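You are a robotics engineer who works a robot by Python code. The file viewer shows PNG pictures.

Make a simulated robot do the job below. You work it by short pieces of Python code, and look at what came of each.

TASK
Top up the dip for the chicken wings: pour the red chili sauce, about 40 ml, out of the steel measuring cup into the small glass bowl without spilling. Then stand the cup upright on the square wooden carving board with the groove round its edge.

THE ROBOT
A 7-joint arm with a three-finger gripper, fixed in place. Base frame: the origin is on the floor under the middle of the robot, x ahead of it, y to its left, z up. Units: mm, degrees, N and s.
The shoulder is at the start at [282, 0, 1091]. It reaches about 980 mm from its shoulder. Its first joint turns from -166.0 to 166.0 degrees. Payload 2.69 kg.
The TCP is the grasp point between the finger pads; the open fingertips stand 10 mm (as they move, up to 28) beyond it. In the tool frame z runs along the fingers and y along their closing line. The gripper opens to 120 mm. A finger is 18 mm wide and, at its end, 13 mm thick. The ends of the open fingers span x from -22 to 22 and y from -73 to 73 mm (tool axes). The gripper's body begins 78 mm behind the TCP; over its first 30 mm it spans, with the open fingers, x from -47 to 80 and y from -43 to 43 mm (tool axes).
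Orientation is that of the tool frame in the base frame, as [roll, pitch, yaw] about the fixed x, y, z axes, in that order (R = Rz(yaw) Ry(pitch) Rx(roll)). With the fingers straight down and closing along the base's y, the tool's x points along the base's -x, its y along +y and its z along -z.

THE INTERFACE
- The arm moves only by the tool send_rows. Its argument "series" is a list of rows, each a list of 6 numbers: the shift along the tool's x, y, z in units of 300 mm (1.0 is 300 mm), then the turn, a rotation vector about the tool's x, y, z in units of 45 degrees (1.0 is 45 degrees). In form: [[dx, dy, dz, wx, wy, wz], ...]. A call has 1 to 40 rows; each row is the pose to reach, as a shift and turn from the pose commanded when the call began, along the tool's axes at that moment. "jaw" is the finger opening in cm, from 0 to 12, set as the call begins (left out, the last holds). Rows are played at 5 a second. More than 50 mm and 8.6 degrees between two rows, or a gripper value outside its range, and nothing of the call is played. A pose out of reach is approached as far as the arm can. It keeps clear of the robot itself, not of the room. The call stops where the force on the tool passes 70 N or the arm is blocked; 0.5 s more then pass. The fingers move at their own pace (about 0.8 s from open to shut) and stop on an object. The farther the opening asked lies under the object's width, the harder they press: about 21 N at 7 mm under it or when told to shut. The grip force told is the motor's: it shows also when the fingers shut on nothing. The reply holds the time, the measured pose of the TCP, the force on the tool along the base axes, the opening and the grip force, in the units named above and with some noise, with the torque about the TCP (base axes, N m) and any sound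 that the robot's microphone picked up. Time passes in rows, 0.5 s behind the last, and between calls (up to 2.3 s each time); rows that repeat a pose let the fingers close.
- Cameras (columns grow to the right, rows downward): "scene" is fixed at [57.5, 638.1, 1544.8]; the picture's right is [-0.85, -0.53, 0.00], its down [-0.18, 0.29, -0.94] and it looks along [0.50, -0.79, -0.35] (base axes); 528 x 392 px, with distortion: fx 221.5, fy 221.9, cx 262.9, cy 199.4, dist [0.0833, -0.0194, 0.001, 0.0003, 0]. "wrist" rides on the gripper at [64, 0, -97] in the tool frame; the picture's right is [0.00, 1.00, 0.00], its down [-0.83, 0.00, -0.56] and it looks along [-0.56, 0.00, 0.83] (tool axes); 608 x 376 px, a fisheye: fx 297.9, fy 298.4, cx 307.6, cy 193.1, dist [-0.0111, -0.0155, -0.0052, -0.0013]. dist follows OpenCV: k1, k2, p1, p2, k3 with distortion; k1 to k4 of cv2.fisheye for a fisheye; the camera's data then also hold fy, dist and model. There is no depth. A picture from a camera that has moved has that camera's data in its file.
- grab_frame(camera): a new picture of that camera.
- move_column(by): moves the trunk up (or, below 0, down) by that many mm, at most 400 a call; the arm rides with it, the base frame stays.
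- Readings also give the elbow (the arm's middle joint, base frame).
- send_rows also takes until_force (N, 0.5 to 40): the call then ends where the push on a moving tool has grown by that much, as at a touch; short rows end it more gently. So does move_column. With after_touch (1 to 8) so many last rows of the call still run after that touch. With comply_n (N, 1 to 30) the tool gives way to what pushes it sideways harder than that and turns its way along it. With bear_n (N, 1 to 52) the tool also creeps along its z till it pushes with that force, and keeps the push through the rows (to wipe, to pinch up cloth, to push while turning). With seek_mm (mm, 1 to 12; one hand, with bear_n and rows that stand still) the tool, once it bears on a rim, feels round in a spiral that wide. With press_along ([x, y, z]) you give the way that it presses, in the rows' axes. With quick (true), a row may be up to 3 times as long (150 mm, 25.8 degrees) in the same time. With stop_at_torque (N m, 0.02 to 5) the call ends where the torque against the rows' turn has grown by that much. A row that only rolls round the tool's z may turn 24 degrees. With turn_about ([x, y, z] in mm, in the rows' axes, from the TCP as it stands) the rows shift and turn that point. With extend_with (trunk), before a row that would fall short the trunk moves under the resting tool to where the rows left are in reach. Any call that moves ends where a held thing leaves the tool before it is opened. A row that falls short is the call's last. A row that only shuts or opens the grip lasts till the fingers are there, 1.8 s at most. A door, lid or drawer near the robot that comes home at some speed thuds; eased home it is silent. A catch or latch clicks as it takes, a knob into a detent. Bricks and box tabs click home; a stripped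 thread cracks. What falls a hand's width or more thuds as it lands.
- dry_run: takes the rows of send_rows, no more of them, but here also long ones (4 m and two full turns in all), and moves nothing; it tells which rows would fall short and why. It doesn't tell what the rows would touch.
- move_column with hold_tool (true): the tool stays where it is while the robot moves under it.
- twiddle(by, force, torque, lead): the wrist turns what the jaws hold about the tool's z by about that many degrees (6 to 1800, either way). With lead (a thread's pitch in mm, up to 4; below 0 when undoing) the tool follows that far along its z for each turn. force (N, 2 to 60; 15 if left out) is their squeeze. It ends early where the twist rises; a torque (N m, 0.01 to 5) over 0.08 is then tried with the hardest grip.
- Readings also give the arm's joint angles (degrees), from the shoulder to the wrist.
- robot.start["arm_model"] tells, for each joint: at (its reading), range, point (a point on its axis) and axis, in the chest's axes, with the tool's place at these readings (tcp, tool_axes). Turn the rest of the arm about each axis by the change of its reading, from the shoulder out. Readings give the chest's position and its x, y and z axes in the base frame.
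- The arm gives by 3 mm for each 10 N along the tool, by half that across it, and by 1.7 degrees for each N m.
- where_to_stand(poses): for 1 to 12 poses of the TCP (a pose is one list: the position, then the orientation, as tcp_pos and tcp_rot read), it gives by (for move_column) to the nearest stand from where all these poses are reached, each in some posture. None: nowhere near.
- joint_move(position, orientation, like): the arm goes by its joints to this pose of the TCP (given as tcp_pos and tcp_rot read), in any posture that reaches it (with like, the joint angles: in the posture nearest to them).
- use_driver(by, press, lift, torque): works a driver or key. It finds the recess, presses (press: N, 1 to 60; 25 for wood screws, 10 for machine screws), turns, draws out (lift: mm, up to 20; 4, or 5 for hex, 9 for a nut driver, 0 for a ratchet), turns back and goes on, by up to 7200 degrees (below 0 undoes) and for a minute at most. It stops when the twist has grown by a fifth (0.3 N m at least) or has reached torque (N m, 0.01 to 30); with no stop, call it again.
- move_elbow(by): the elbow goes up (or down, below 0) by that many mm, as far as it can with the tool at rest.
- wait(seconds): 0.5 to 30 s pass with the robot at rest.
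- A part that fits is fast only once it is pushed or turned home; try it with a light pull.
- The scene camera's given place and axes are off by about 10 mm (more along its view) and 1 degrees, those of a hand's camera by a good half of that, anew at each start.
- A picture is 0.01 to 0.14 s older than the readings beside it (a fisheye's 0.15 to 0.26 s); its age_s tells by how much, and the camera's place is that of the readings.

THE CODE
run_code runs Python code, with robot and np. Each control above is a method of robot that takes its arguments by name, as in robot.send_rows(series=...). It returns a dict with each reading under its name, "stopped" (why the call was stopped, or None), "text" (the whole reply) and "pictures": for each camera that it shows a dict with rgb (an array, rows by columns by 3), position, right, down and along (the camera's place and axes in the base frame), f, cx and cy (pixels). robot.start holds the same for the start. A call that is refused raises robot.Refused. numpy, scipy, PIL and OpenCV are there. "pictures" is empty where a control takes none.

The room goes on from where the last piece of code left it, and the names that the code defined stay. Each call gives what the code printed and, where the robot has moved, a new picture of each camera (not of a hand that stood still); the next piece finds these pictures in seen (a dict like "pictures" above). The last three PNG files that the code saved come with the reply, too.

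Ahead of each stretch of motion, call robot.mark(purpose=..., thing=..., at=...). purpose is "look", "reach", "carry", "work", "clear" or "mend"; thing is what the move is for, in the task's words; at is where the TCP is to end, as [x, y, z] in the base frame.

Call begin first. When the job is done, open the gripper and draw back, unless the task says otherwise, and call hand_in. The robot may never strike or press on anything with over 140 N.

Request:
begin()

```text
The code runs in /workdir/runs/start0.
time: 0.0
tcp_pos: [505.1, 51.9, 1259.3]
tcp_rot: [-180.0, 0.0, 180.0]
wrist_force: [0.1, -0.4, 0.5]
moment: [-0.02, 0.02, -0.02]
gripper_width: 119.9
grasp_force: 0.1
joint angles: [1.6, -23.7, 9.0, 114.4, 3.6, 89.1, 6.6]
elbow: [160.1, 9.0, 1464.4]
trunk travel left (down, up): [-387.0, 199.0]
chest position: [282.7, 0.9, 1089.0]
chest axes: [[1.0, 0.0, -0.0006], [0.0, 1.0, -0.0003], [0.0006, 0.0003, 1.0]]
at 0 s; pictures: scene, wrist
```

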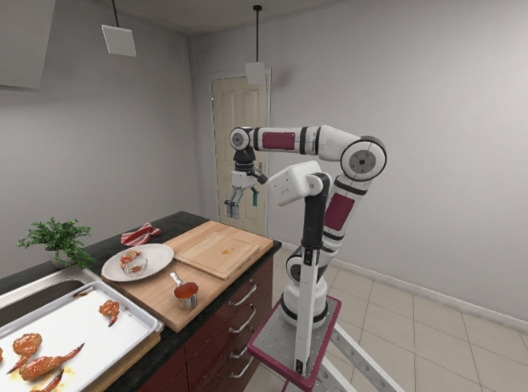

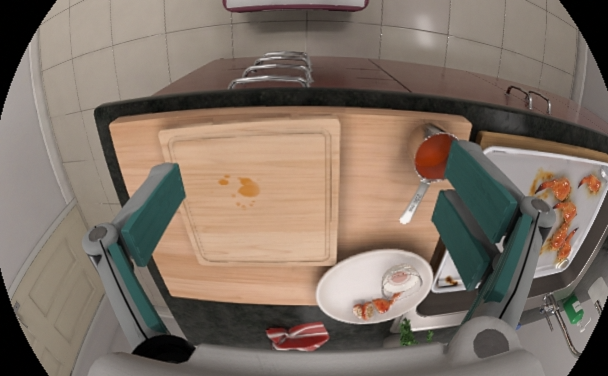

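```python
import cv2, numpy as np
from PIL import Image
print(robot.start.keys())
for k,v in robot.start.items():
    if k not in('pictures','text'): print(k,v)
P0=robot.start['pictures']
for c,p in P0.items():
    print(c,{k:v for k,v in p.items() if k!='rgb'})
def crop(p,box,s,name):
    im=Image.fromarray(np.asarray(p['rgb']).astype(np.uint8)).crop(box)
    im=im.resize((int(im.width*s),int(im.height*s)),Image.BICUBIC); im.save(name)
crop(P0['scene'],(80,200,290,350),6,'a.png')
crop(P0['wrist'],(290,100,510,340),5,'b.png')
crop(P0['wrist'],(0,0,608,376),2,'c.png')
```

```text
dict_keys(['stopped', 'text', 'time', 'tcp_pos', 'tcp_rot', 'wrist_force', 'moment', 'gripper_width', 'grasp_force', 'joint angles', 'elbow', 'trunk travel left (down, up)', 'chest position', 'chest axes', 'pictures', 'arm_model'])
stopped None
time 0.0
tcp_pos [505.1, 51.9, 1259.3]
tcp_rot [-180.0, 0.0, 180.0]
wrist_force [0.1, -0.4, 0.5]
moment [-0.02, 0.02, -0.02]
gripper_width 119.9
grasp_force 0.1
joint angles [1.6, -23.7, 9.0, 114.4, 3.6, 89.1, 6.6]
elbow [160.1, 9.0, 1464.4]
trunk travel left (down, up) [-387.0, 199.0]
chest position [282.7, 0.9, 1089.0]
chest axes [[1.0, 0.0, -0.0006], [0.0, 1.0, -0.0003], [0.0006, 0.0003, 1.0]]
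arm_model {'at': [1.58, -23.72, 8.97, 114.38, 3.6, 89.09, 6.59], 'range': [[-164.0, 164.0], [-84.0, 118.0], [-147.0, 147.0], [2.0, 147.0], [-164.0, 164.0], [-115.0, 115.0], [-172.0, 172.0]], 'point': [[-0.6, -0.3, -156.4], [-0.7, -0.3, 1.4], [-48.1, 1.0, 109.1], [-123.7, 9.0, 375.7], [-12.8, 24.2, 412.5], [222.1, 51.4, 408.8], [222.2, 51.4, 338.8]], 'axis': [[0.0006, 0.0003, -1.0], [0.0275, 0.9996, 0.0003], [-0.4028, 0.0108, 0.9152], [-0.1155, 0.9913, -0.0625], [0.9933, 0.1148, -0.0153], [-0.1148, 0.9934, 0.0002], [0.0006, 0.0002, -1.0]], 'slides': [False, False, False, False, False, False, False], 'tcp': [222.2, 51.4, 173.4], 'tool_axes': [[-1.0, -0.0001, -0.0006], [-0.0001, 1.0, 0.0002], [0.0006, 0.0002, -1.0]]}
scene {'position': array([  57.5,  638.1, 1544.8]), 'right': array([-0.8468, -0.5319,  0.    ]), 'down': array([-0.1847,  0.2941, -0.9378]), 'along': array([ 0.4988, -0.7941, -0.3473]), 'f': 221.5, 'cx': 262.9, 'cy': 199.4, 'fy': 221.9, 'dist': array([ 0.0833, -0.0194,  0.001 ,  0.0003,  0.    ]), 'model': 'radial', 'age_s': 0.027}
wrist {'position': array([ 443.8,   51.9, 1356.7]), 'right': array([-5.3e-03,  1.0e+00,  2.0e-04]), 'down': array([0.8323, 0.0043, 0.5543]), 'along': array([ 0.5543,  0.0031, -0.8323]), 'f': 297.9, 'cx': 307.6, 'cy': 193.1, 'fy': 298.4, 'dist': array([-0.0111, -0.0155, -0.0052, -0.0013]), 'model': 'fisheye', 'age_s': 0.229}
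at 0 s; pictures: a.png, b.png, c.png
```

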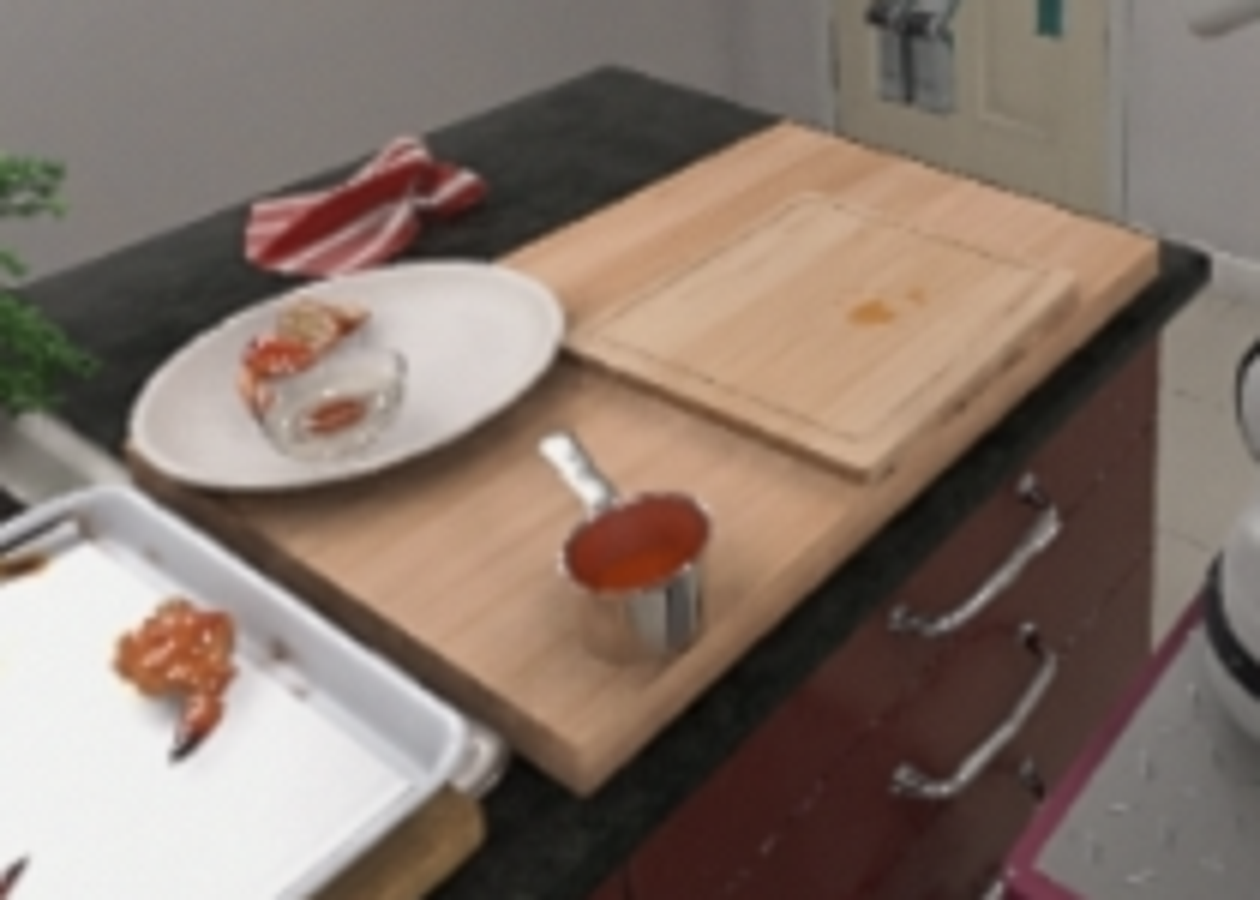

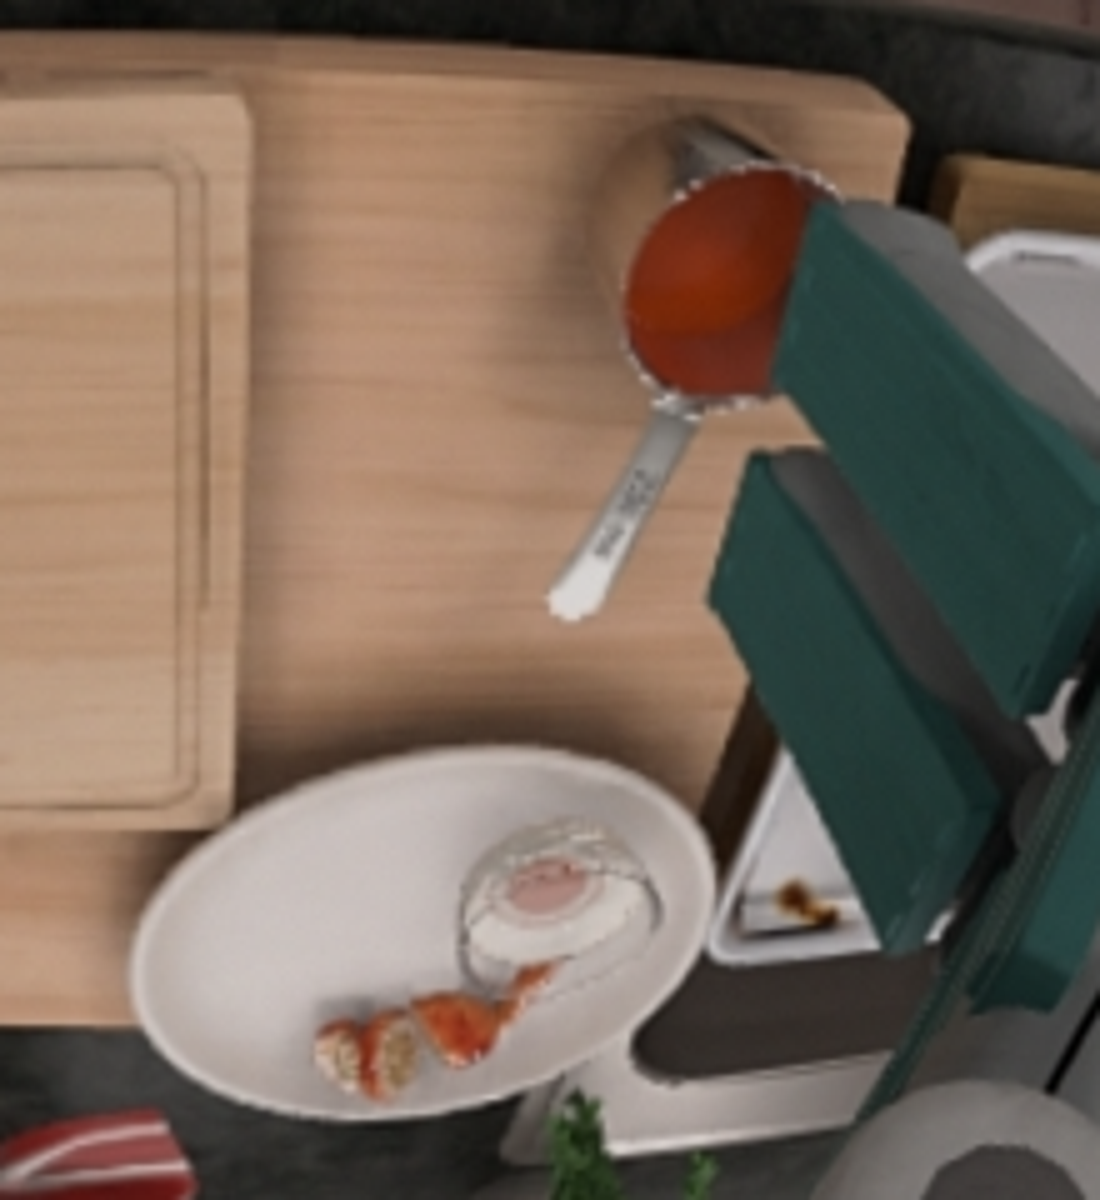

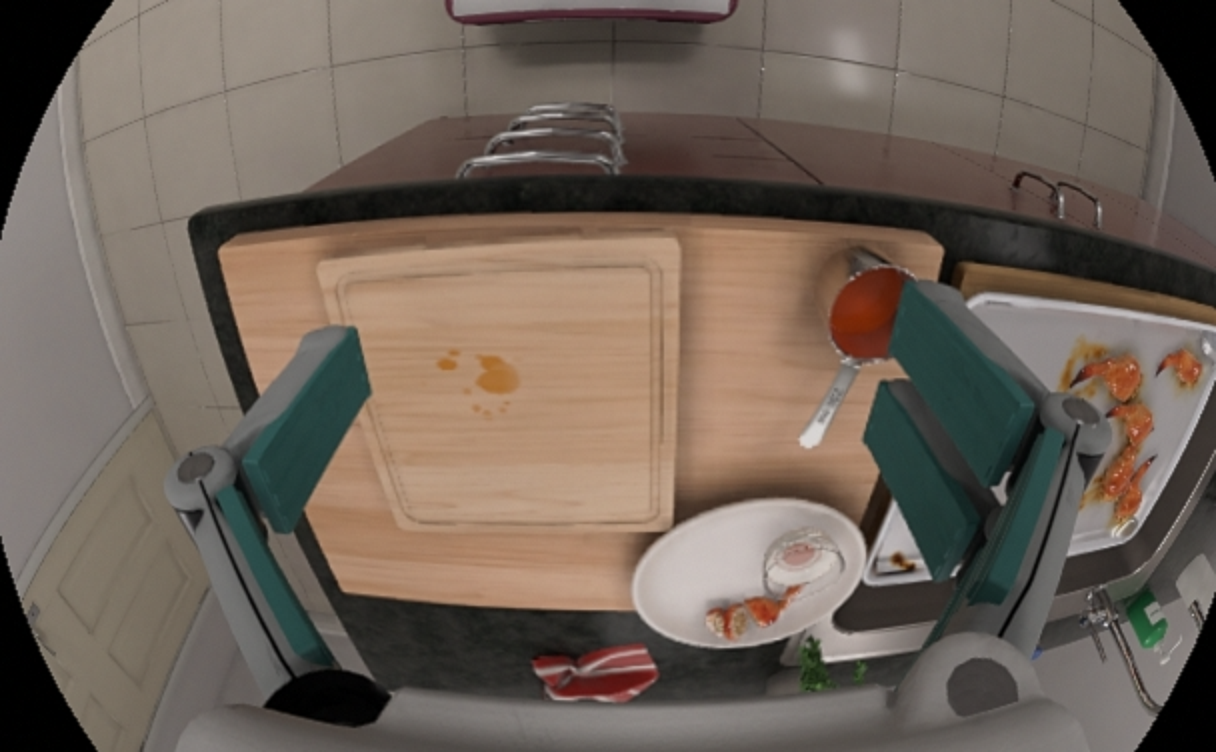

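```python
from scipy.spatial.transform import Rotation as Rot
from scipy.optimize import least_squares
def Kof(p): return np.array([[p['f'],0,p['cx']],[0,p['fy'],p['cy']],[0,0,1.]])
def Rof(p): return np.stack([p['right'],p['down'],p['along']],1)
def ray(p,uv):
    uv=np.array(uv,float).reshape(-1,1,2)
    if p['model']=='fisheye':
        x=(uv[:,0,0]-p['cx'])/p['f']; y=(uv[:,0,1]-p['cy'])/p['fy']
        td=np.hypot(x,y); th=td.copy(); k=p['dist']
        for _ in range(30): th=td/(1+k[0]*th**2+k[1]*th**4+k[2]*th**6+k[3]*th**8)
        s=np.sin(th)/np.maximum(td,1e-9)
        d=np.stack([x*s,y*s,np.cos(th)],1)
    else:
        n=cv2.undistortPoints(uv,Kof(p),np.array(p['dist'])).reshape(-1,2)
        d=np.c_[n,np.ones(len(n))]
    d=d@Rof(p).T
    return d/np.linalg.norm(d,axis=1,keepdims=True)
def proj(p,X):
    X=np.array(X,float).reshape(-1,3)
    c=(X-p['position'])@Rof(p)
    if p['model']=='fisheye':
        r=np.hypot(c[:,0],c[:,1]); th=np.arctan2(r,c[:,2]); k=p['dist']
        td=th*(1+k[0]*th**2+k[1]*th**4+k[2]*th**6+k[3]*th**8)
        return np.stack([p['cx']+p['f']*td*c[:,0]/np.maximum(r,1e-9),p['cy']+p['fy']*td*c[:,1]/np.maximum(r,1e-9)],1)
    return cv2.projectPoints(c,np.zeros(3),np.zeros(3),Kof(p),np.array(p['dist']))[0].reshape(-1,2)
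def tri(obs):
    A=np.zeros((3,3));b=np.zeros(3)
    L=[]
    for p,uv in obs:
        d=ray(p,uv)[0]; M=np.eye(3)-np.outer(d,d); A+=M; b+=M@p['position']; L.append((M,p['position']))
    X=np.linalg.solve(A,b)
    return X.round(1),[round(float(np.linalg.norm(M@(X-o))),1) for M,o in L]
def onz(p,uv,z):
    d=ray(p,uv); t=(z-p['position'][2])/d[:,2]
    return p['position']+d*t[:,None]
S,W=P0['scene'],P0['wrist']
sa=lambda x,y:(80+x/6-.5,200+y/6-.5)
wb=lambda x,y:(290+x/5-.5,100+y/5-.5)
wc=lambda x,y:(x/2-.5,y/2-.5)
pts={'big near-left top':(sa(578,745),wb(908,122)),
'big near-left bottom':(sa(583,797),wb(862,76)),
'big near-right top':(sa(1158,241),wc(219,249)),
'big far-right top':(sa(785,120),wc(343,592)),
'carv near-left top':(sa(870,468),wb(250,112)),
'carv near-right top':(sa(1075,272),wc(318,267)),
'carv far-right':(sa(808,190),wc(400,530)),
'stain':(sa(872,313),wc(497,377)),
'handle tip':(sa(553,440),wb(570,612)),
'handle root':(sa(603,508),wb(677,410)),
'cup rim c':(sa(637,542),wb(738,285)),
'bowl sauce':(sa(335,415),wb(547,885)),
}
for k,(a,b) in pts.items(): print(k,tri([(S,a),(W,b)]))
```

```text
big near-left top (array([584. , 326. , 926.9]), [4.5, 4.5])
big near-left bottom (array([582.7, 326.4, 890.9]), [2.3, 2.3])
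big near-right top (array([ 596.8, -328. ,  892.8]), [2.8, 2.8])
big far-right top (array([1087.6, -327.4,  899.3]), [5.6, 5.6])
carv near-left top (array([588.5,  97. , 937.8]), [7.2, 7.2])
carv near-right top (array([ 612.6, -203. ,  918.9]), [0.6, 0.6])
carv far-right (array([ 919.3, -189.3,  922.3]), [6.2, 6.2])
stain (array([713.3, -50.4, 930.5]), [4.0, 4.0])
handle tip (array([747. , 214.2, 977.3]), [6.0, 6.0])
handle root (array([670.1, 236.9, 973.8]), [5.0, 5.0])
cup rim c (array([625.4, 247.4, 976.5]), [3.8, 3.8])
bowl sauce (array([927.4, 252.1, 949.4]), [3.1, 3.1])
at 0 s; pictures: none, as the robot has not moved
```

```python
def grab(cam,n=6):
    ps=[robot.grab_frame(camera=cam)['pictures'][cam] for _ in range(n)]
    p=dict(ps[-1]); p['rgb']=np.mean([np.asarray(q['rgb'],float) for q in ps],0)
    for k in('position','right','down','along'): p[k]=np.mean([q[k] for q in ps],0)
    return p
S0=grab('scene'); W0=grab('wrist')
print({k:v for k,v in W0.items() if k!='rgb'})
from PIL import ImageDraw
def view(p,box,s,name,curves=(),grid=10,gain=1.0):
    im=Image.fromarray(np.clip(np.asarray(p['rgb'],float)*gain,0,255).astype(np.uint8)).crop(box)
    im=im.resize((int(im.width*s),int(im.height*s)),Image.BICUBIC); d=ImageDraw.Draw(im)
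    f=lambda u,v:((u+.5-box[0])*s,(v+.5-box[1])*s)
    if grid:
        for u in range((box[0]//grid+1)*grid,box[2],grid):
            x=f(u,0)[0]; d.line([(x,0),(x,8)],fill='yellow'); d.text((x-8,9),str(u),fill='yellow')
        for v in range((box[1]//grid+1)*grid,box[3],grid):
            y=f(0,v)[1]; d.line([(0,y),(8,y)],fill='yellow'); d.text((10,y-5),str(v),fill='yellow')
    for X,col in curves:
        for u,v in proj(p,X):
            x,y=f(u,v); d.ellipse([x-1.3,y-1.3,x+1.3,y+1.3],fill=col)
    im.save(name)
view(S0,(110,240,210,320),12,'a.png')
view(W0,(390,110,480,230),10,'b.png')
view(W0,(345,245,440,325),12,'c.png')
```

```text
{'position': array([ 443.8,   51.9, 1356.7]), 'right': array([-5.3e-03,  1.0e+00,  2.0e-04]), 'down': array([0.8323, 0.0043, 0.5543]), 'along': array([ 0.5543,  0.0031, -0.8323]), 'f': 297.9, 'cx': 307.6, 'cy': 193.1, 'fy': 298.4, 'dist': array([-0.0111, -0.0155, -0.0052, -0.0013]), 'model': 'fisheye', 'age_s': 0.229}
at 0 s; pictures: a.png, b.png, c.png
```

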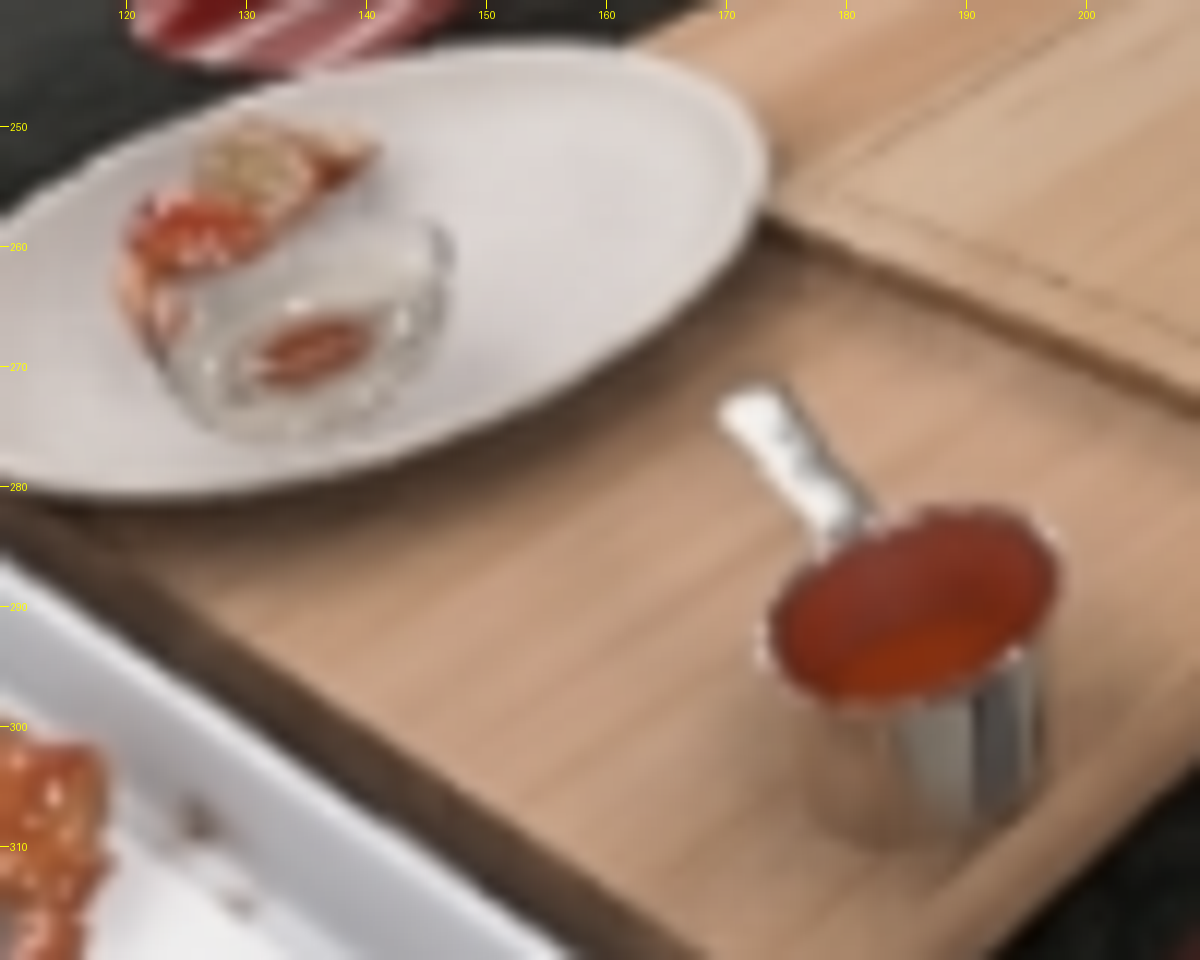

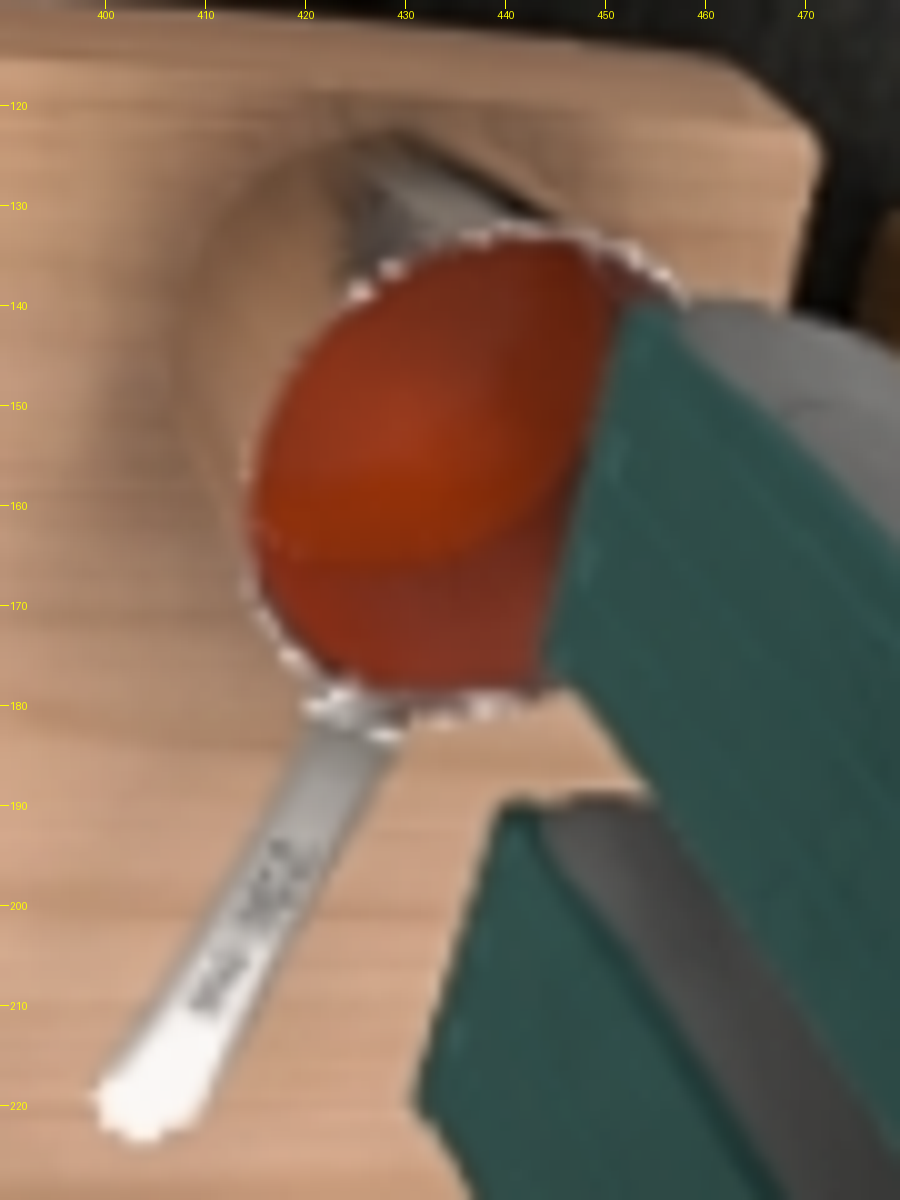

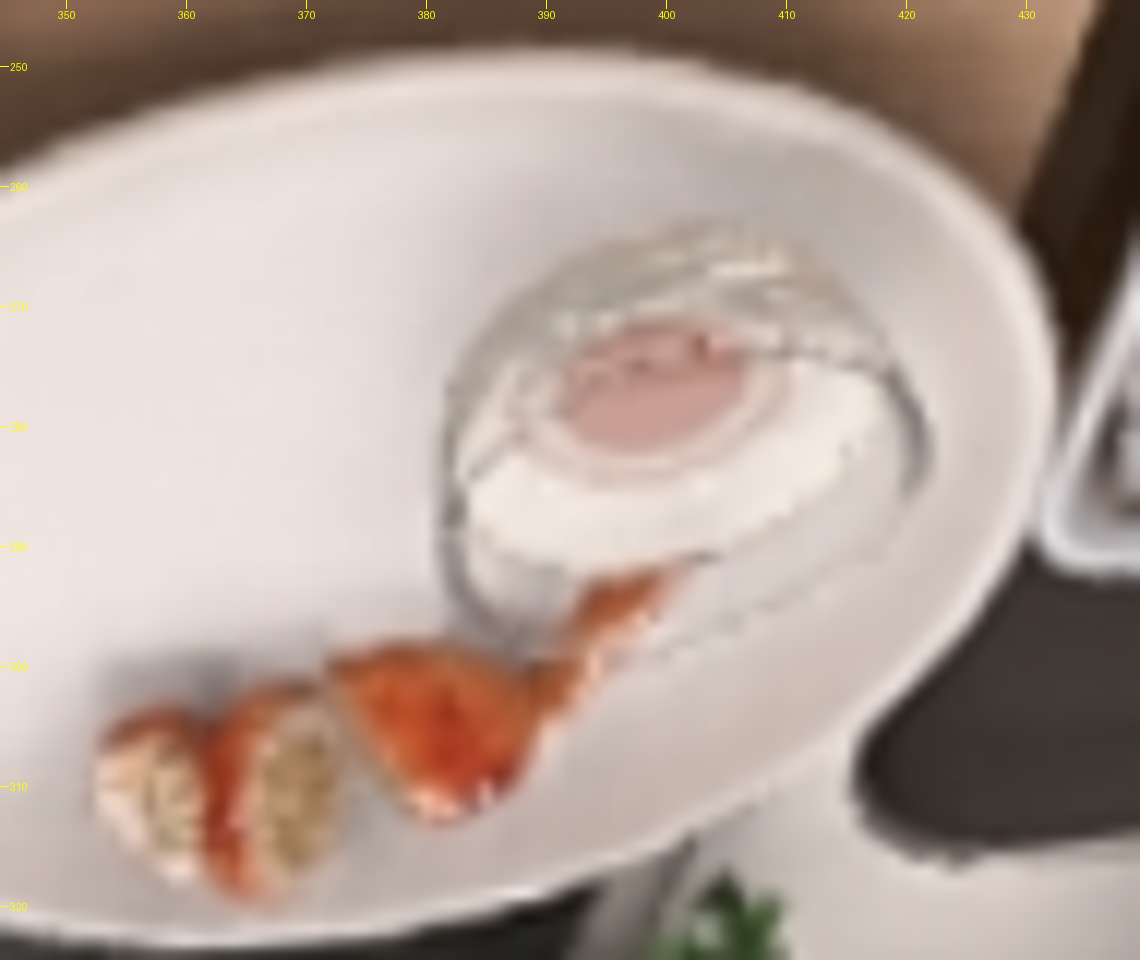

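```python
view(S0,(150,205,290,345),8,'a.png')
view(W0,(90,90,360,320),4.5,'b.png',grid=20)
view(S0,(205,120,305,230),9,'c.png')
```

```text
at 0 s; pictures: a.png, b.png, c.png
```

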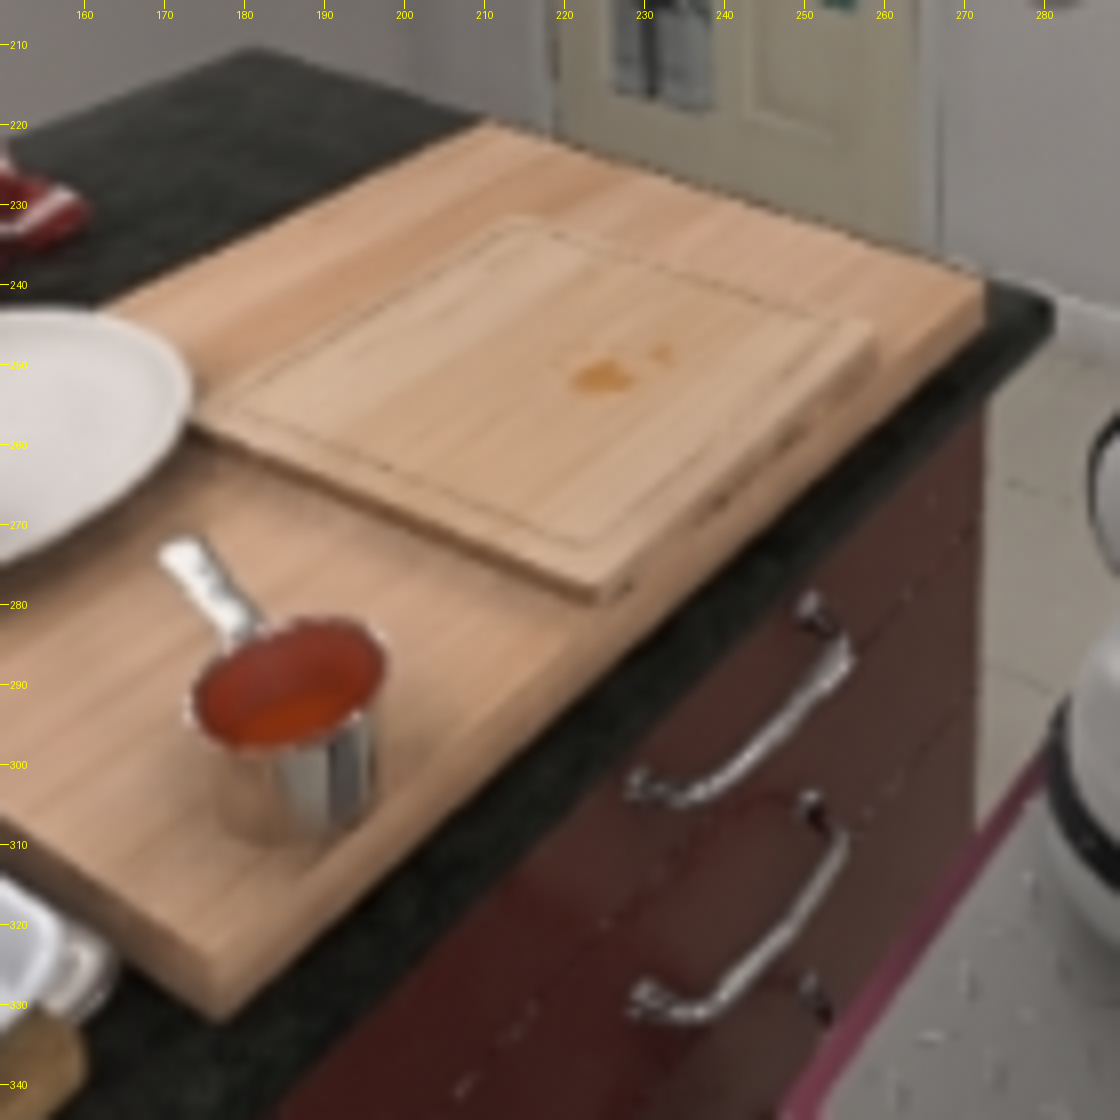

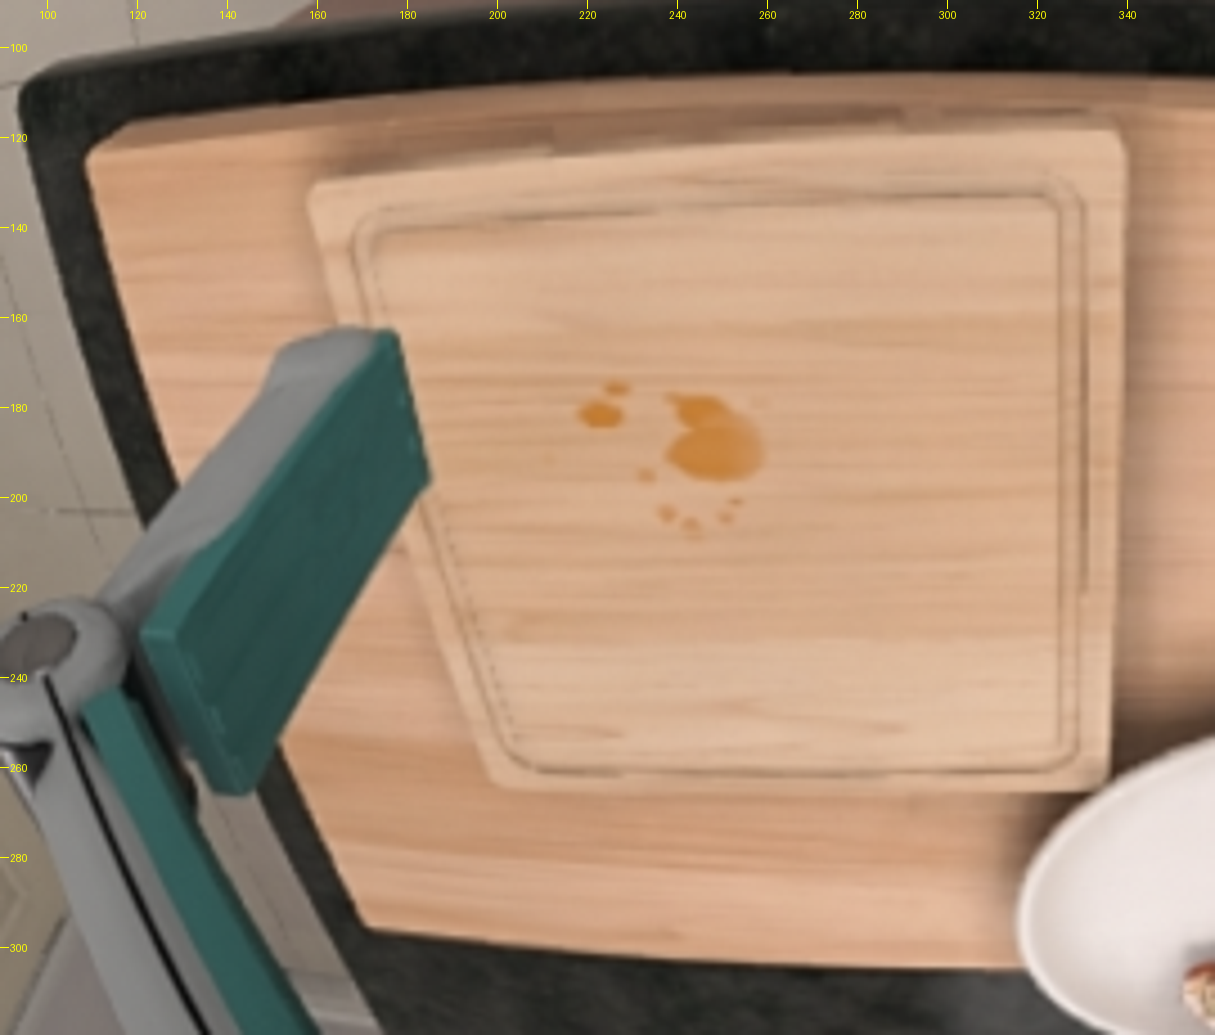

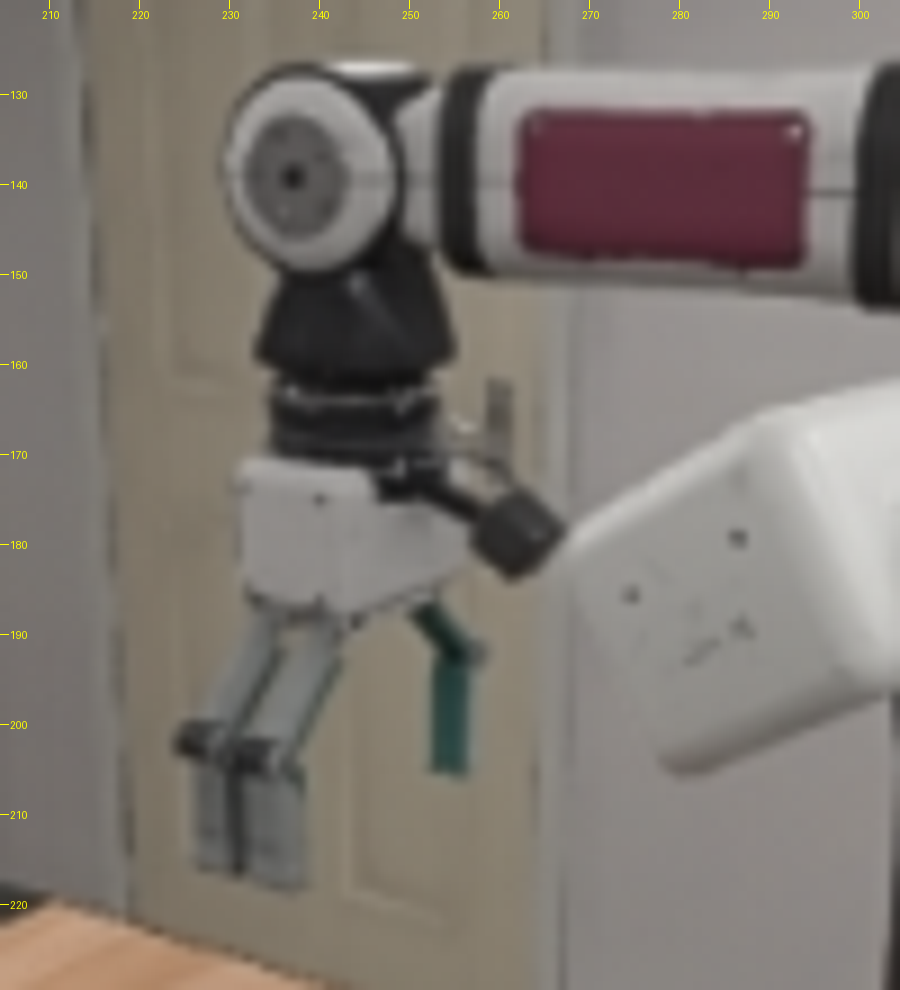

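```python
def px(box,s): return lambda *a:np.array([(box[0]+x/s-.5,box[1]+y/s-.5) for x,y in a])
def Rtool(r): return Rot.from_euler('xyz',r,degrees=True).as_matrix()
def adj(p,d):
    q=dict(p); R=Rof(p); U,_,Vt=np.linalg.svd(R); R=U@Vt
    q['position']=p['position']+R@d[:3]; R2=R@Rot.from_rotvec(np.radians(d[3:])).as_matrix()
    q['right'],q['down'],q['along']=R2.T; return q
TH=np.linspace(0,2*np.pi,91)
def circ(x,y,z,r,th=TH): return np.stack([x+r*np.cos(th),y+r*np.sin(th),z+0*th],1)
def seg(a,b,n=30): return np.linspace(np.array(a,float),np.array(b,float),n)
def dcurve(c,uv):
    a=c[:-1];e=c[1:]-a; out=[]
    for q in uv:
        t=np.clip(((q-a)*e).sum(1)/(e*e).sum(1),0,1); d=q-(a+e*t[:,None]); i=np.argmin((d*d).sum(1))
        out.append((e[i,0]*d[i,1]-e[i,1]*d[i,0])/np.linalg.norm(e[i]))
    return np.array(out)
par={'ds':np.zeros(6),'dw':np.zeros(6),'big':np.array([584,326,915,0,490,650,30.]),'carv':np.array([590,97,930,3,300,300.]),
 'cup':np.array([625,247,976,39,32.]),'bowl':np.array([927,252,980,45.]),'sauce':np.array([940,17.]),'st':np.array([713,-50,700,-90.]),'htip':np.array([747,214,977.])}
def rect(b,i,j,dz=0):
    c,s=np.cos(np.radians(b[3])),np.sin(np.radians(b[3]))
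    return np.array([b[0]+i*b[4]*c+j*b[5]*s,b[1]+i*b[4]*s-j*b[5]*c,b[2]+dz])
OBS=[]
def ob(p,kind,fn,uv,sig=.5,name=''): OBS.append((p,kind,fn,np.array(uv,float).reshape(-1,2),sig,name))
s1=px((110,240),12); s2=px((150,205),8); s3=px((205,120),9); w1=px((390,110),10); w2=px((345,245),12); w3=px((90,90),4.5)
rim=lambda P:circ(*P['cup'][:4]); base=lambda P:circ(P['cup'][0],P['cup'][1],P['big'][2]+1,P['cup'][4])
brim=lambda P:circ(*P['bowl']); sau=lambda P:circ(P['bowl'][0],P['bowl'][1],*P['sauce'])
ob(S0,'p',lambda P:[rect(P['big'],0,0),rect(P['big'],0,0,-P['big'][6]),rect(P['big'],0,1),rect(P['big'],0,1,-P['big'][6]),rect(P['big'],1,1)],s2((211,962),(217,1026),(986,281),(985,322),(486,118)),.6,'Sbig')
ob(W0,'p',lambda P:[rect(P['big'],0,0),rect(P['big'],0,0,-P['big'][6]),rect(P['big'],0,1),rect(P['big'],0,1,-P['big'][6]),rect(P['big'],1,1)],np.r_[w1((826,142),(728,60)),w3((84,156),(127,122),(365,926))],.6,'Wbig')
ob(S0,'c',lambda P:seg(rect(P['big'],1,0),rect(P['big'],1,1)),s2((100,308),(300,208)),.5,'Sfar')
ob(W0,'c',lambda P:seg(rect(P['big'],1,0),rect(P['big'],1,1)),w3((700,959),(1000,969)),.5,'Wfar')
ob(S0,'c',lambda P:seg(rect(P['big'],0,0),rect(P['big'],1,0)),s1((100,575),(480,815)),.5,'Sleft')
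ob(W0,'c',lambda P:seg(rect(P['big'],0,0),rect(P['big'],1,0)),np.r_[w1((790,295)),w2((1098,5),(1022,200))],.5,'Wleft')
ob(S0,'p',lambda P:[rect(P['carv'],0,0),rect(P['carv'],0,1),rect(P['carv'],1,1)],s2((600,588),(880,322),(515,212)),1,'Scarv')
ob(W0,'p',lambda P:[rect(P['carv'],0,0),rect(P['carv'],0,1),rect(P['carv'],1,1),rect(P['carv'],1,0)],w3((1129,148),(305,200),(495,786),(1110,791)),.8,'Wcarv')
stp=lambda P:[[*P['st'][:2],P['carv'][2]],[*P['st'][2:],P['carv'][2]]]
ob(S0,'p',stp,s2((602,377),(660,353)),.6,'Sst'); ob(W0,'p',stp,w3((713,445),(601,415)),.6,'Wst')
ob(S0,'c',rim,s1((762,650),(775,595),(830,552),(900,518),(970,505),(1030,518),(1062,570),(1048,620),(1015,657),(950,695),(870,710),(800,695)),.5,'Srim')
ob(W0,'c',rim,w1((245,480),(250,590),(292,658),(420,716),(490,708),(360,292),(392,268),(490,233),(560,231),(630,252),(680,295),(285,370)),.5,'Wrim')
ob(S0,'c',base,s1((830,835),(890,850),(960,840),(1020,810)),1,'Sbase')
ob(W0,'c',base,w1((390,132),(310,150),(230,205),(180,310)),1,'Wbase')
ob(W0,'c',brim,w2((445,545),(462,605),(520,650),(640,660),(780,600),(880,535),(928,450),(895,380),(830,355),(760,348),(480,468)),.8,'Wbowl')
ob(S0,'c',brim,s1((452,255),(435,225),(150,345),(140,310),(295,215)),1.5,'Sbowl')
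ob(W0,'c',sau,w2((558,405),(585,345),(680,317),(745,370),(700,428),(620,450)),.6,'Wsauce')
ob(S0,'c',sau,s1((255,370),(285,335),(340,317),(373,335),(345,372),(290,390)),.6,'Ssauce')
ob(S0,'p',lambda P:[P['htip']],s1((742,392)),.7,'Sh'); ob(W0,'p',lambda P:[P['htip']],w1((135,1138)),.7,'Wh')
T0=np.array(robot.start['tcp_pos']); R0=Rtool(robot.start['tcp_rot'])
tl=lambda X,T=T0,R=R0:np.array(X,float)@R.T+T
ob(S0,'p',lambda P:tl([[0,68,10],[0,-62,10]]),s3((246,880),(449,774)),1.0,'Sfing')
ob(S0,'c',lambda P:seg(np.array([505,52.4,1497.8])-100*np.array([-.1148,.9934,0]),np.array([505,52.4,1497.8])+100*np.array([-.1148,.9934,0])),s3((293,177)),1.5,'Sj6')
def unpack(x):
    P={};i=0
    for k,v in par.items(): P[k]=x[i:i+len(v)]; i+=len(v)
    return P
def cam(p,P=None):
    P=P or par
    q=adj(p,P['dw'] if p['model']=='fisheye' else P['ds'])
    if p.get('id') in P: q=adj(q,P[p['id']])
    return q
def resid(x,show=False):
    P=unpack(x); r=[P['ds']/[7,7,12,.7,.7,.7],P['dw']/[4,4,6,.45,.45,.45]]
    for k in P:
        if k.startswith('v_'): r.append(P[k]/[.4,.4,.4,.08,.08,.08])
    cache={}
    for p,kind,fn,uv,sig,name in OBS:
        if id(p) not in cache: cache[id(p)]=cam(p,P)
        c=proj(cache[id(p)],fn(P))
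        e=(c-uv).ravel() if kind=='p' else dcurve(c,uv)
        if show: print(name,e.round(1))
        r.append(e/sig)
    return np.concatenate(r)
def fit(show=True):
    x0=np.concatenate(list(par.values())); s=least_squares(resid,x0,loss='soft_l1',f_scale=2,x_scale='jac',max_nfev=60)
    sd=unpack(np.sqrt(np.diag(np.linalg.pinv(s.jac.T@s.jac)))); par.update(unpack(s.x))
    if show: resid(s.x,True)
    for k in par: print(k,par[k].round(1),'+-',sd[k].round(1))
np.set_printoptions(suppress=True,linewidth=160)
fit()
F=tl([[9,-60,10],[-9,-60,10],[22,60,10],[4,60,10],[-4,60,10],[-22,60,10]])
print(proj(W0,F).round(1),proj(cam(W0),F).round(1),np.r_[w3((398,333),(432,480)),w1((622,300),(540,665),(500,805),(412,1100))])
```

```text
Sbig [-0.3  0.1  0.   1.1  0.1 -0.6  0.1  0.1 -0.2  0.2]
Wbig [-0.1 -0.3  0.5  0.5 -0.4 -0.   0.2  0.2  0.4  0.1]
Sfar [-0.1 -0.3]
Wfar [-0.1 -0. ]
Sleft [-0.8 -0.1]
Wleft [-0.1 -0.2 -0.1]
Scarv [-1.9 -0.5 -0.8 -0.3 -0.2 -0.2]
Wcarv [-0.1 -0.3  0.1 -0.2 -0.2  0.4 -0.  -0.3]
Sst [-0.2  0.1  0.1 -0.1]
Wst [-0.1 -0.   0.   0. ]
Srim [ 0.   0.2 -0.5 -0.4 -0.   0.1 -0.2 -0.1 -0.   0.1 -0.1 -0.2]
Wrim [-0.2  0.3  0.3  0.1 -0.3 -0.2 -0.  -0.1  0.1  0.2  0.   0. ]
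Sbase [-0.2 -0.2  0.2  0.7]
Wbase [-0.1 -0.   0.2 -0.2]
Wbowl [-0.3 -0.   0.5  0.4 -1.2 -0.5  0.4  0.4 -0.1 -0.2 -0.2]
Sbowl [ 0.2 -0.2  0.2  0.8  0.4]
Wsauce [-0.3  0.5  0.2 -0.2  0.   0.1]
Ssauce [-0.1  0.3  0.5 -0.3 -0.2 -0. ]
Sh [-0.2 -0.2]
Wh [-0.  -0.1]
Sfing [ 0.4 -0.3 -0.1 -0.3]
Sj6 [-0.6]
ds [-8.4 -6.6  0.9  0.8  0.5 -0.6] +- [5.3 4.1 9.3 0.3 0.4 0.3]
dw [-2.4 -1.2 -8.7 -0.1  0.1 -0.6] +- [4.  2.7 4.5 0.2 0.3 0.4]
big [575.6 320.4 943.8   0.3 464.8 621.5  35.7] +- [5.2 4.3 7.4 0.4 7.6 9.5 1.6]
carv [584.   96.7 960.7   2.8 293.8 285.1] +- [5.  4.3 7.5 0.5 5.4 5.2]
cup [616.5 242.7 997.5  40.2  34.9] +- [5.2 3.9 6.4 0.6 1.2]
bowl [909.4 247.3 997.5  42.9] +- [9.1 4.8 7.1 0.9]
sauce [969.   17.7] +- [7.4 0.7]
st [699.2 -45.8 686.9 -86.5] +- [6.4 5.6 6.3 6.1]
htip [738.3 209.4 998.4] +- [6.8 4.3 7. ]
[[168.3 155.5]
 [176.8 190.3]
 [451.5 129. ]
 [443.  166.8]
 [439.1 182.2]
 [430.2 213.8]] [[180.9 158.5]
 [188.1 191.4]
 [447.8 137. ]
 [439.4 172. ]
 [435.6 186.4]
 [427.  215.9]] [[177.94444444 163.5       ]
 [185.5        196.16666667]
 [451.7        139.5       ]
 [443.5        176.        ]
 [439.5        190.        ]
 [430.7        219.5       ]]
at 0 s; pictures: none, as the robot has not moved
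```

```python
ob(W0,'p',lambda P:F,np.r_[w3((398,333),(432,480)),w1((622,300),(540,665),(500,805),(412,1100))],4,'Wfing')
fit(False)
AM=robot.start['arm_model']; CH=np.array(robot.start['chest position'])
LIM=np.array(AM['range'])
def fk(q,ch=None):
    ch=CH if ch is None else ch
    R=np.eye(3); t=np.zeros(3); pts=[];axs=[]
    for i in range(7):
        a=np.array(AM['axis'][i]); a/=np.linalg.norm(a); p=np.array(AM['point'][i])
        pts.append(R@p+t+ch); axs.append(R@a)
        Ri=Rot.from_rotvec(a*np.radians(q[i]-AM['at'][i])).as_matrix()
        t=t+R@(p-Ri@p); R=R@Ri
    return R@np.array(AM['tcp'])+t+ch,R@np.array(AM['tool_axes']).T,np.array(pts),np.array(axs)
def ik(T,R,q,ch=None,it=30):
    q=np.array(q,float)
    for _ in range(it):
        t,r,p,a=fk(q,ch)
        e=np.r_[(T-t)/300,Rot.from_matrix(R@r.T).as_rotvec()]
        if np.linalg.norm(e)<1e-4: break
        J=np.r_[np.cross(a,t-p).T/300,a.T]
        dq=J.T@np.linalg.solve(J@J.T+1e-4*np.eye(6),e)
        q=np.clip(q+np.degrees(dq),LIM[:,0],LIM[:,1])
    return q,np.linalg.norm(e)
def Rg(az,pitch,top=True):
    a,p=np.radians([az,pitch]); z=np.array([np.cos(a)*np.cos(p),np.sin(a)*np.cos(p),-np.sin(p)])
    x=np.array([np.cos(a)*np.sin(p),np.sin(a)*np.sin(p),np.cos(p)])*(1 if top else -1)
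    return np.stack([x,np.cross(z,x),z],1)
Rz=lambda d:Rot.from_euler('z',d,degrees=True).as_matrix()
hd=lambda d:np.array([np.cos(np.radians(d)),np.sin(np.radians(d)),0])
def lerp(A,B,n):
    w=Rot.from_matrix(B[1]@A[1].T).as_rotvec()
    return [(A[0]+(B[0]-A[0])*s,Rot.from_rotvec(w*s).as_matrix()@A[1]) for s in np.linspace(0,1,n+1)[1:]]
q0=np.array(robot.start['joint angles'])
cup=par['cup']; hang=np.degrees(np.arctan2(*(par['htip'][:2]-cup[:2])[::-1])); print('handle',hang)
def test(az,pitch,uw):
    G=(np.array([cup[0],cup[1],cup[2]-20]),Rg(az,pitch)); pre=(G[0]-130*G[1][:,2],G[1])
    u=hang+90; lip=G[1].T@(np.array(cup[:3])+cup[3]*hd(u)-G[0])
    b=par['bowl']; keys=[pre,G]
    for t in (0,60,90,120):
        R=Rot.from_rotvec(np.radians(t)*hd(uw+90)).as_matrix()@Rz(uw-u)@G[1]
        L=b[:3]+[0,0,20+55*max(0,np.cos(np.radians(t)))]-10*hd(uw)
        keys.append((L-R@lip,R))
    q=q0;A=(T0,R0); print('--',az,pitch,uw)
    for B in keys:
        for T,R in lerp(A,B,15): q,e=ik(T,R,q)
        A=B; p=fk(q)[2]; print(q.round(0),round(e,3),'elbow',p[3].round(0),'wrist',p[5].round(0))
for a in [(40,35,74),(40,35,90),(45,35,60),(30,35,74),(50,35,90)]: test(*a)
```

```text
ds [-8.6 -7.2  1.4  0.7  0.5 -0.7] +- [5.  4.1 9.2 0.2 0.3 0.3]
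dw [-2.7 -3.1 -5.7 -0.1  0.1 -0.5] +- [1.2 0.9 1.7 0.2 0.3 0.3]
big [576.2 319.8 940.7   0.2 464.7 621.   35.7] +- [2.9 3.7 5.7 0.4 6.8 8.5 1.6]
carv [583.9  96.1 958.5   2.7 293.  284.2] +- [2.9 1.9 6.2 0.4 5.  4.7]
cup [616.8 241.8 994.9  40.1  34.6] +- [2.9 2.7 4.8 0.6 1.1]
bowl [910.3 246.4 994.1  42.9] +- [6.8 3.7 5.4 0.9]
sauce [965.6  17.7] +- [5.7 0.7]
st [698.6 -46.2 686.3 -86.7] +- [4.5 2.8 4.4 3.3]
htip [738.5 208.5 995.5] +- [4.8 2.9 5.5]
handle -15.289226759312593
-- 40 35 74
[  3. -41.  21. 147. 109.  32.  64.] 0.956 elbow [  52.   28. 1409.] wrist [ 390.   90. 1341.]
[-58.  16. -27. 147. 164.  50.  10.] 0.428 elbow [ 373.  112. 1457.] wrist [ 519.  154. 1142.]
[-28.  29. -24. 112. 111.  36.  55.] 0.0 elbow [ 485.   92. 1415.] wrist [ 747.   76. 1184.]
[-62.  50. -63.  81.  26.  52. 130.] 0.0 elbow [ 457.  260. 1330.] wrist [ 802.  267. 1271.]
[-61.  67. -68.  60.  12.  74. 134.] 0.0 elbow [ 492.  304. 1229.] wrist [ 834.  378. 1213.]
[-52.  83. -72.  29.  -1. 100. 126.] 0.0 elbow [ 553.  284. 1129.] wrist [ 857.  458. 1129.]
-- 40 35 90
[  3. -41.  21. 147. 109.  32.  64.] 0.956 elbow [  52.   28. 1409.] wrist [ 390.   90. 1341.]
[-58.  16. -27. 147. 164.  50.  10.] 0.428 elbow [ 373.  112. 1457.] wrist [ 519.  154. 1142.]
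[-24.  36. -28. 102.  95.  53.  60.] 0.0 elbow [ 522.   89. 1390.] wrist [ 800.   38. 1184.]
[-61.  48. -63.  85.  34.  45. 107.] 0.0 elbow [ 458.  248. 1342.] wrist [ 800.  237. 1271.]
[-68.  66. -74.  74.  19.  56. 117.] 0.0 elbow [ 453.  322. 1241.] wrist [ 800.  351. 1213.]
[-68.  82. -81.  61.   5.  69. 118.] 0.0 elbow [ 462.  347. 1142.] wrist [ 800.  435. 1129.]
-- 45 35 60
[  6. -32.  15. 147. 106.  37.  53.] 0.866 elbow [ 105.   28. 1441.] wrist [ 435.   55. 1328.]
[-12.  16.  17. 147. 164.  47.  -3.] 0.405 elbow [ 418.   41. 1458.] wrist [ 533.  131. 1140.]
[  1.  26.  17. 116. 150.  16.  14.] 0.0 elbow [ 486.   10. 1427.] wrist [ 719.  106. 1184.]
[-18.  39.  17.  75. 141. -68.   2.] 0.0 elbow [ 540.   94. 1373.] wrist [ 820.  282. 1279.]
[ -29.   61.   10.   39.  133. -103.  -16.] 0.0 elbow [ 594.  185. 1245.] wrist [ 880.  385. 1222.]
[ 145.  -84.  138.    2.  157. -115.  -51.] 0.257 elbow [ 618.  206. 1103.] wrist [ 889.  420. 1159.]
-- 30 35 74
[  4. -52.  40. 147. 112.  24.  88.] 0.959 elbow [  -6.   47. 1356.] wrist [ 322.  165. 1323.]
[ 70. -54.  98. 147. 150.  59.  66.] 0.409 elbow [ 208.  316. 1315.] wrist [ 483.  202. 1131.]
[115. -53. 105. 114. 123.  57.  80.] 0.0 elbow [ 453.  274. 1317.] wrist [ 728.  104. 1184.]
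[109. -73.  86.  86.  59.  60. 118.] 0.0 elbow [ 438.  342. 1210.] wrist [ 780.  285. 1252.]
[112. -84.  83.  67.  39.  72. 125.] 0.001 elbow [ 465.  346. 1136.] wrist [ 809.  385. 1191.]
[119. -84. 101.  46.   1.  85. 131.] 0.005 elbow [ 505.  324. 1124.] wrist [ 829.  455. 1112.]
-- 50 35 90
[  7. -23.  10. 147. 103.  42.  45.] 0.743 elbow [ 162.   23. 1465.] wrist [ 473.   23. 1304.]
[ -2.  17.  24. 147. 157.  46.  -4.] 0.363 elbow [ 431.   20. 1455.] wrist [ 542.  113. 1136.]
[13. 38. 21. 95. 64. 39. 68.] 0.0 elbow [ 547.  -45. 1379.] wrist [ 830.   21. 1184.]
[-37.  37. -23.  78.  -0.  51. 123.] 0.0 elbow [ 503.  146. 1382.] wrist [ 830.  228. 1286.]
[-49.  51. -34.  65. -17.  67. 132.] 0.0 elbow [ 510.  235. 1311.] wrist [ 830.  351. 1229.]
[-54.  68. -41.  49. -30.  86. 128.] 0.0 elbow [ 524.  288. 1211.] wrist [ 830.  444. 1143.]
at 0 s; pictures: none, as the robot has not moved
```

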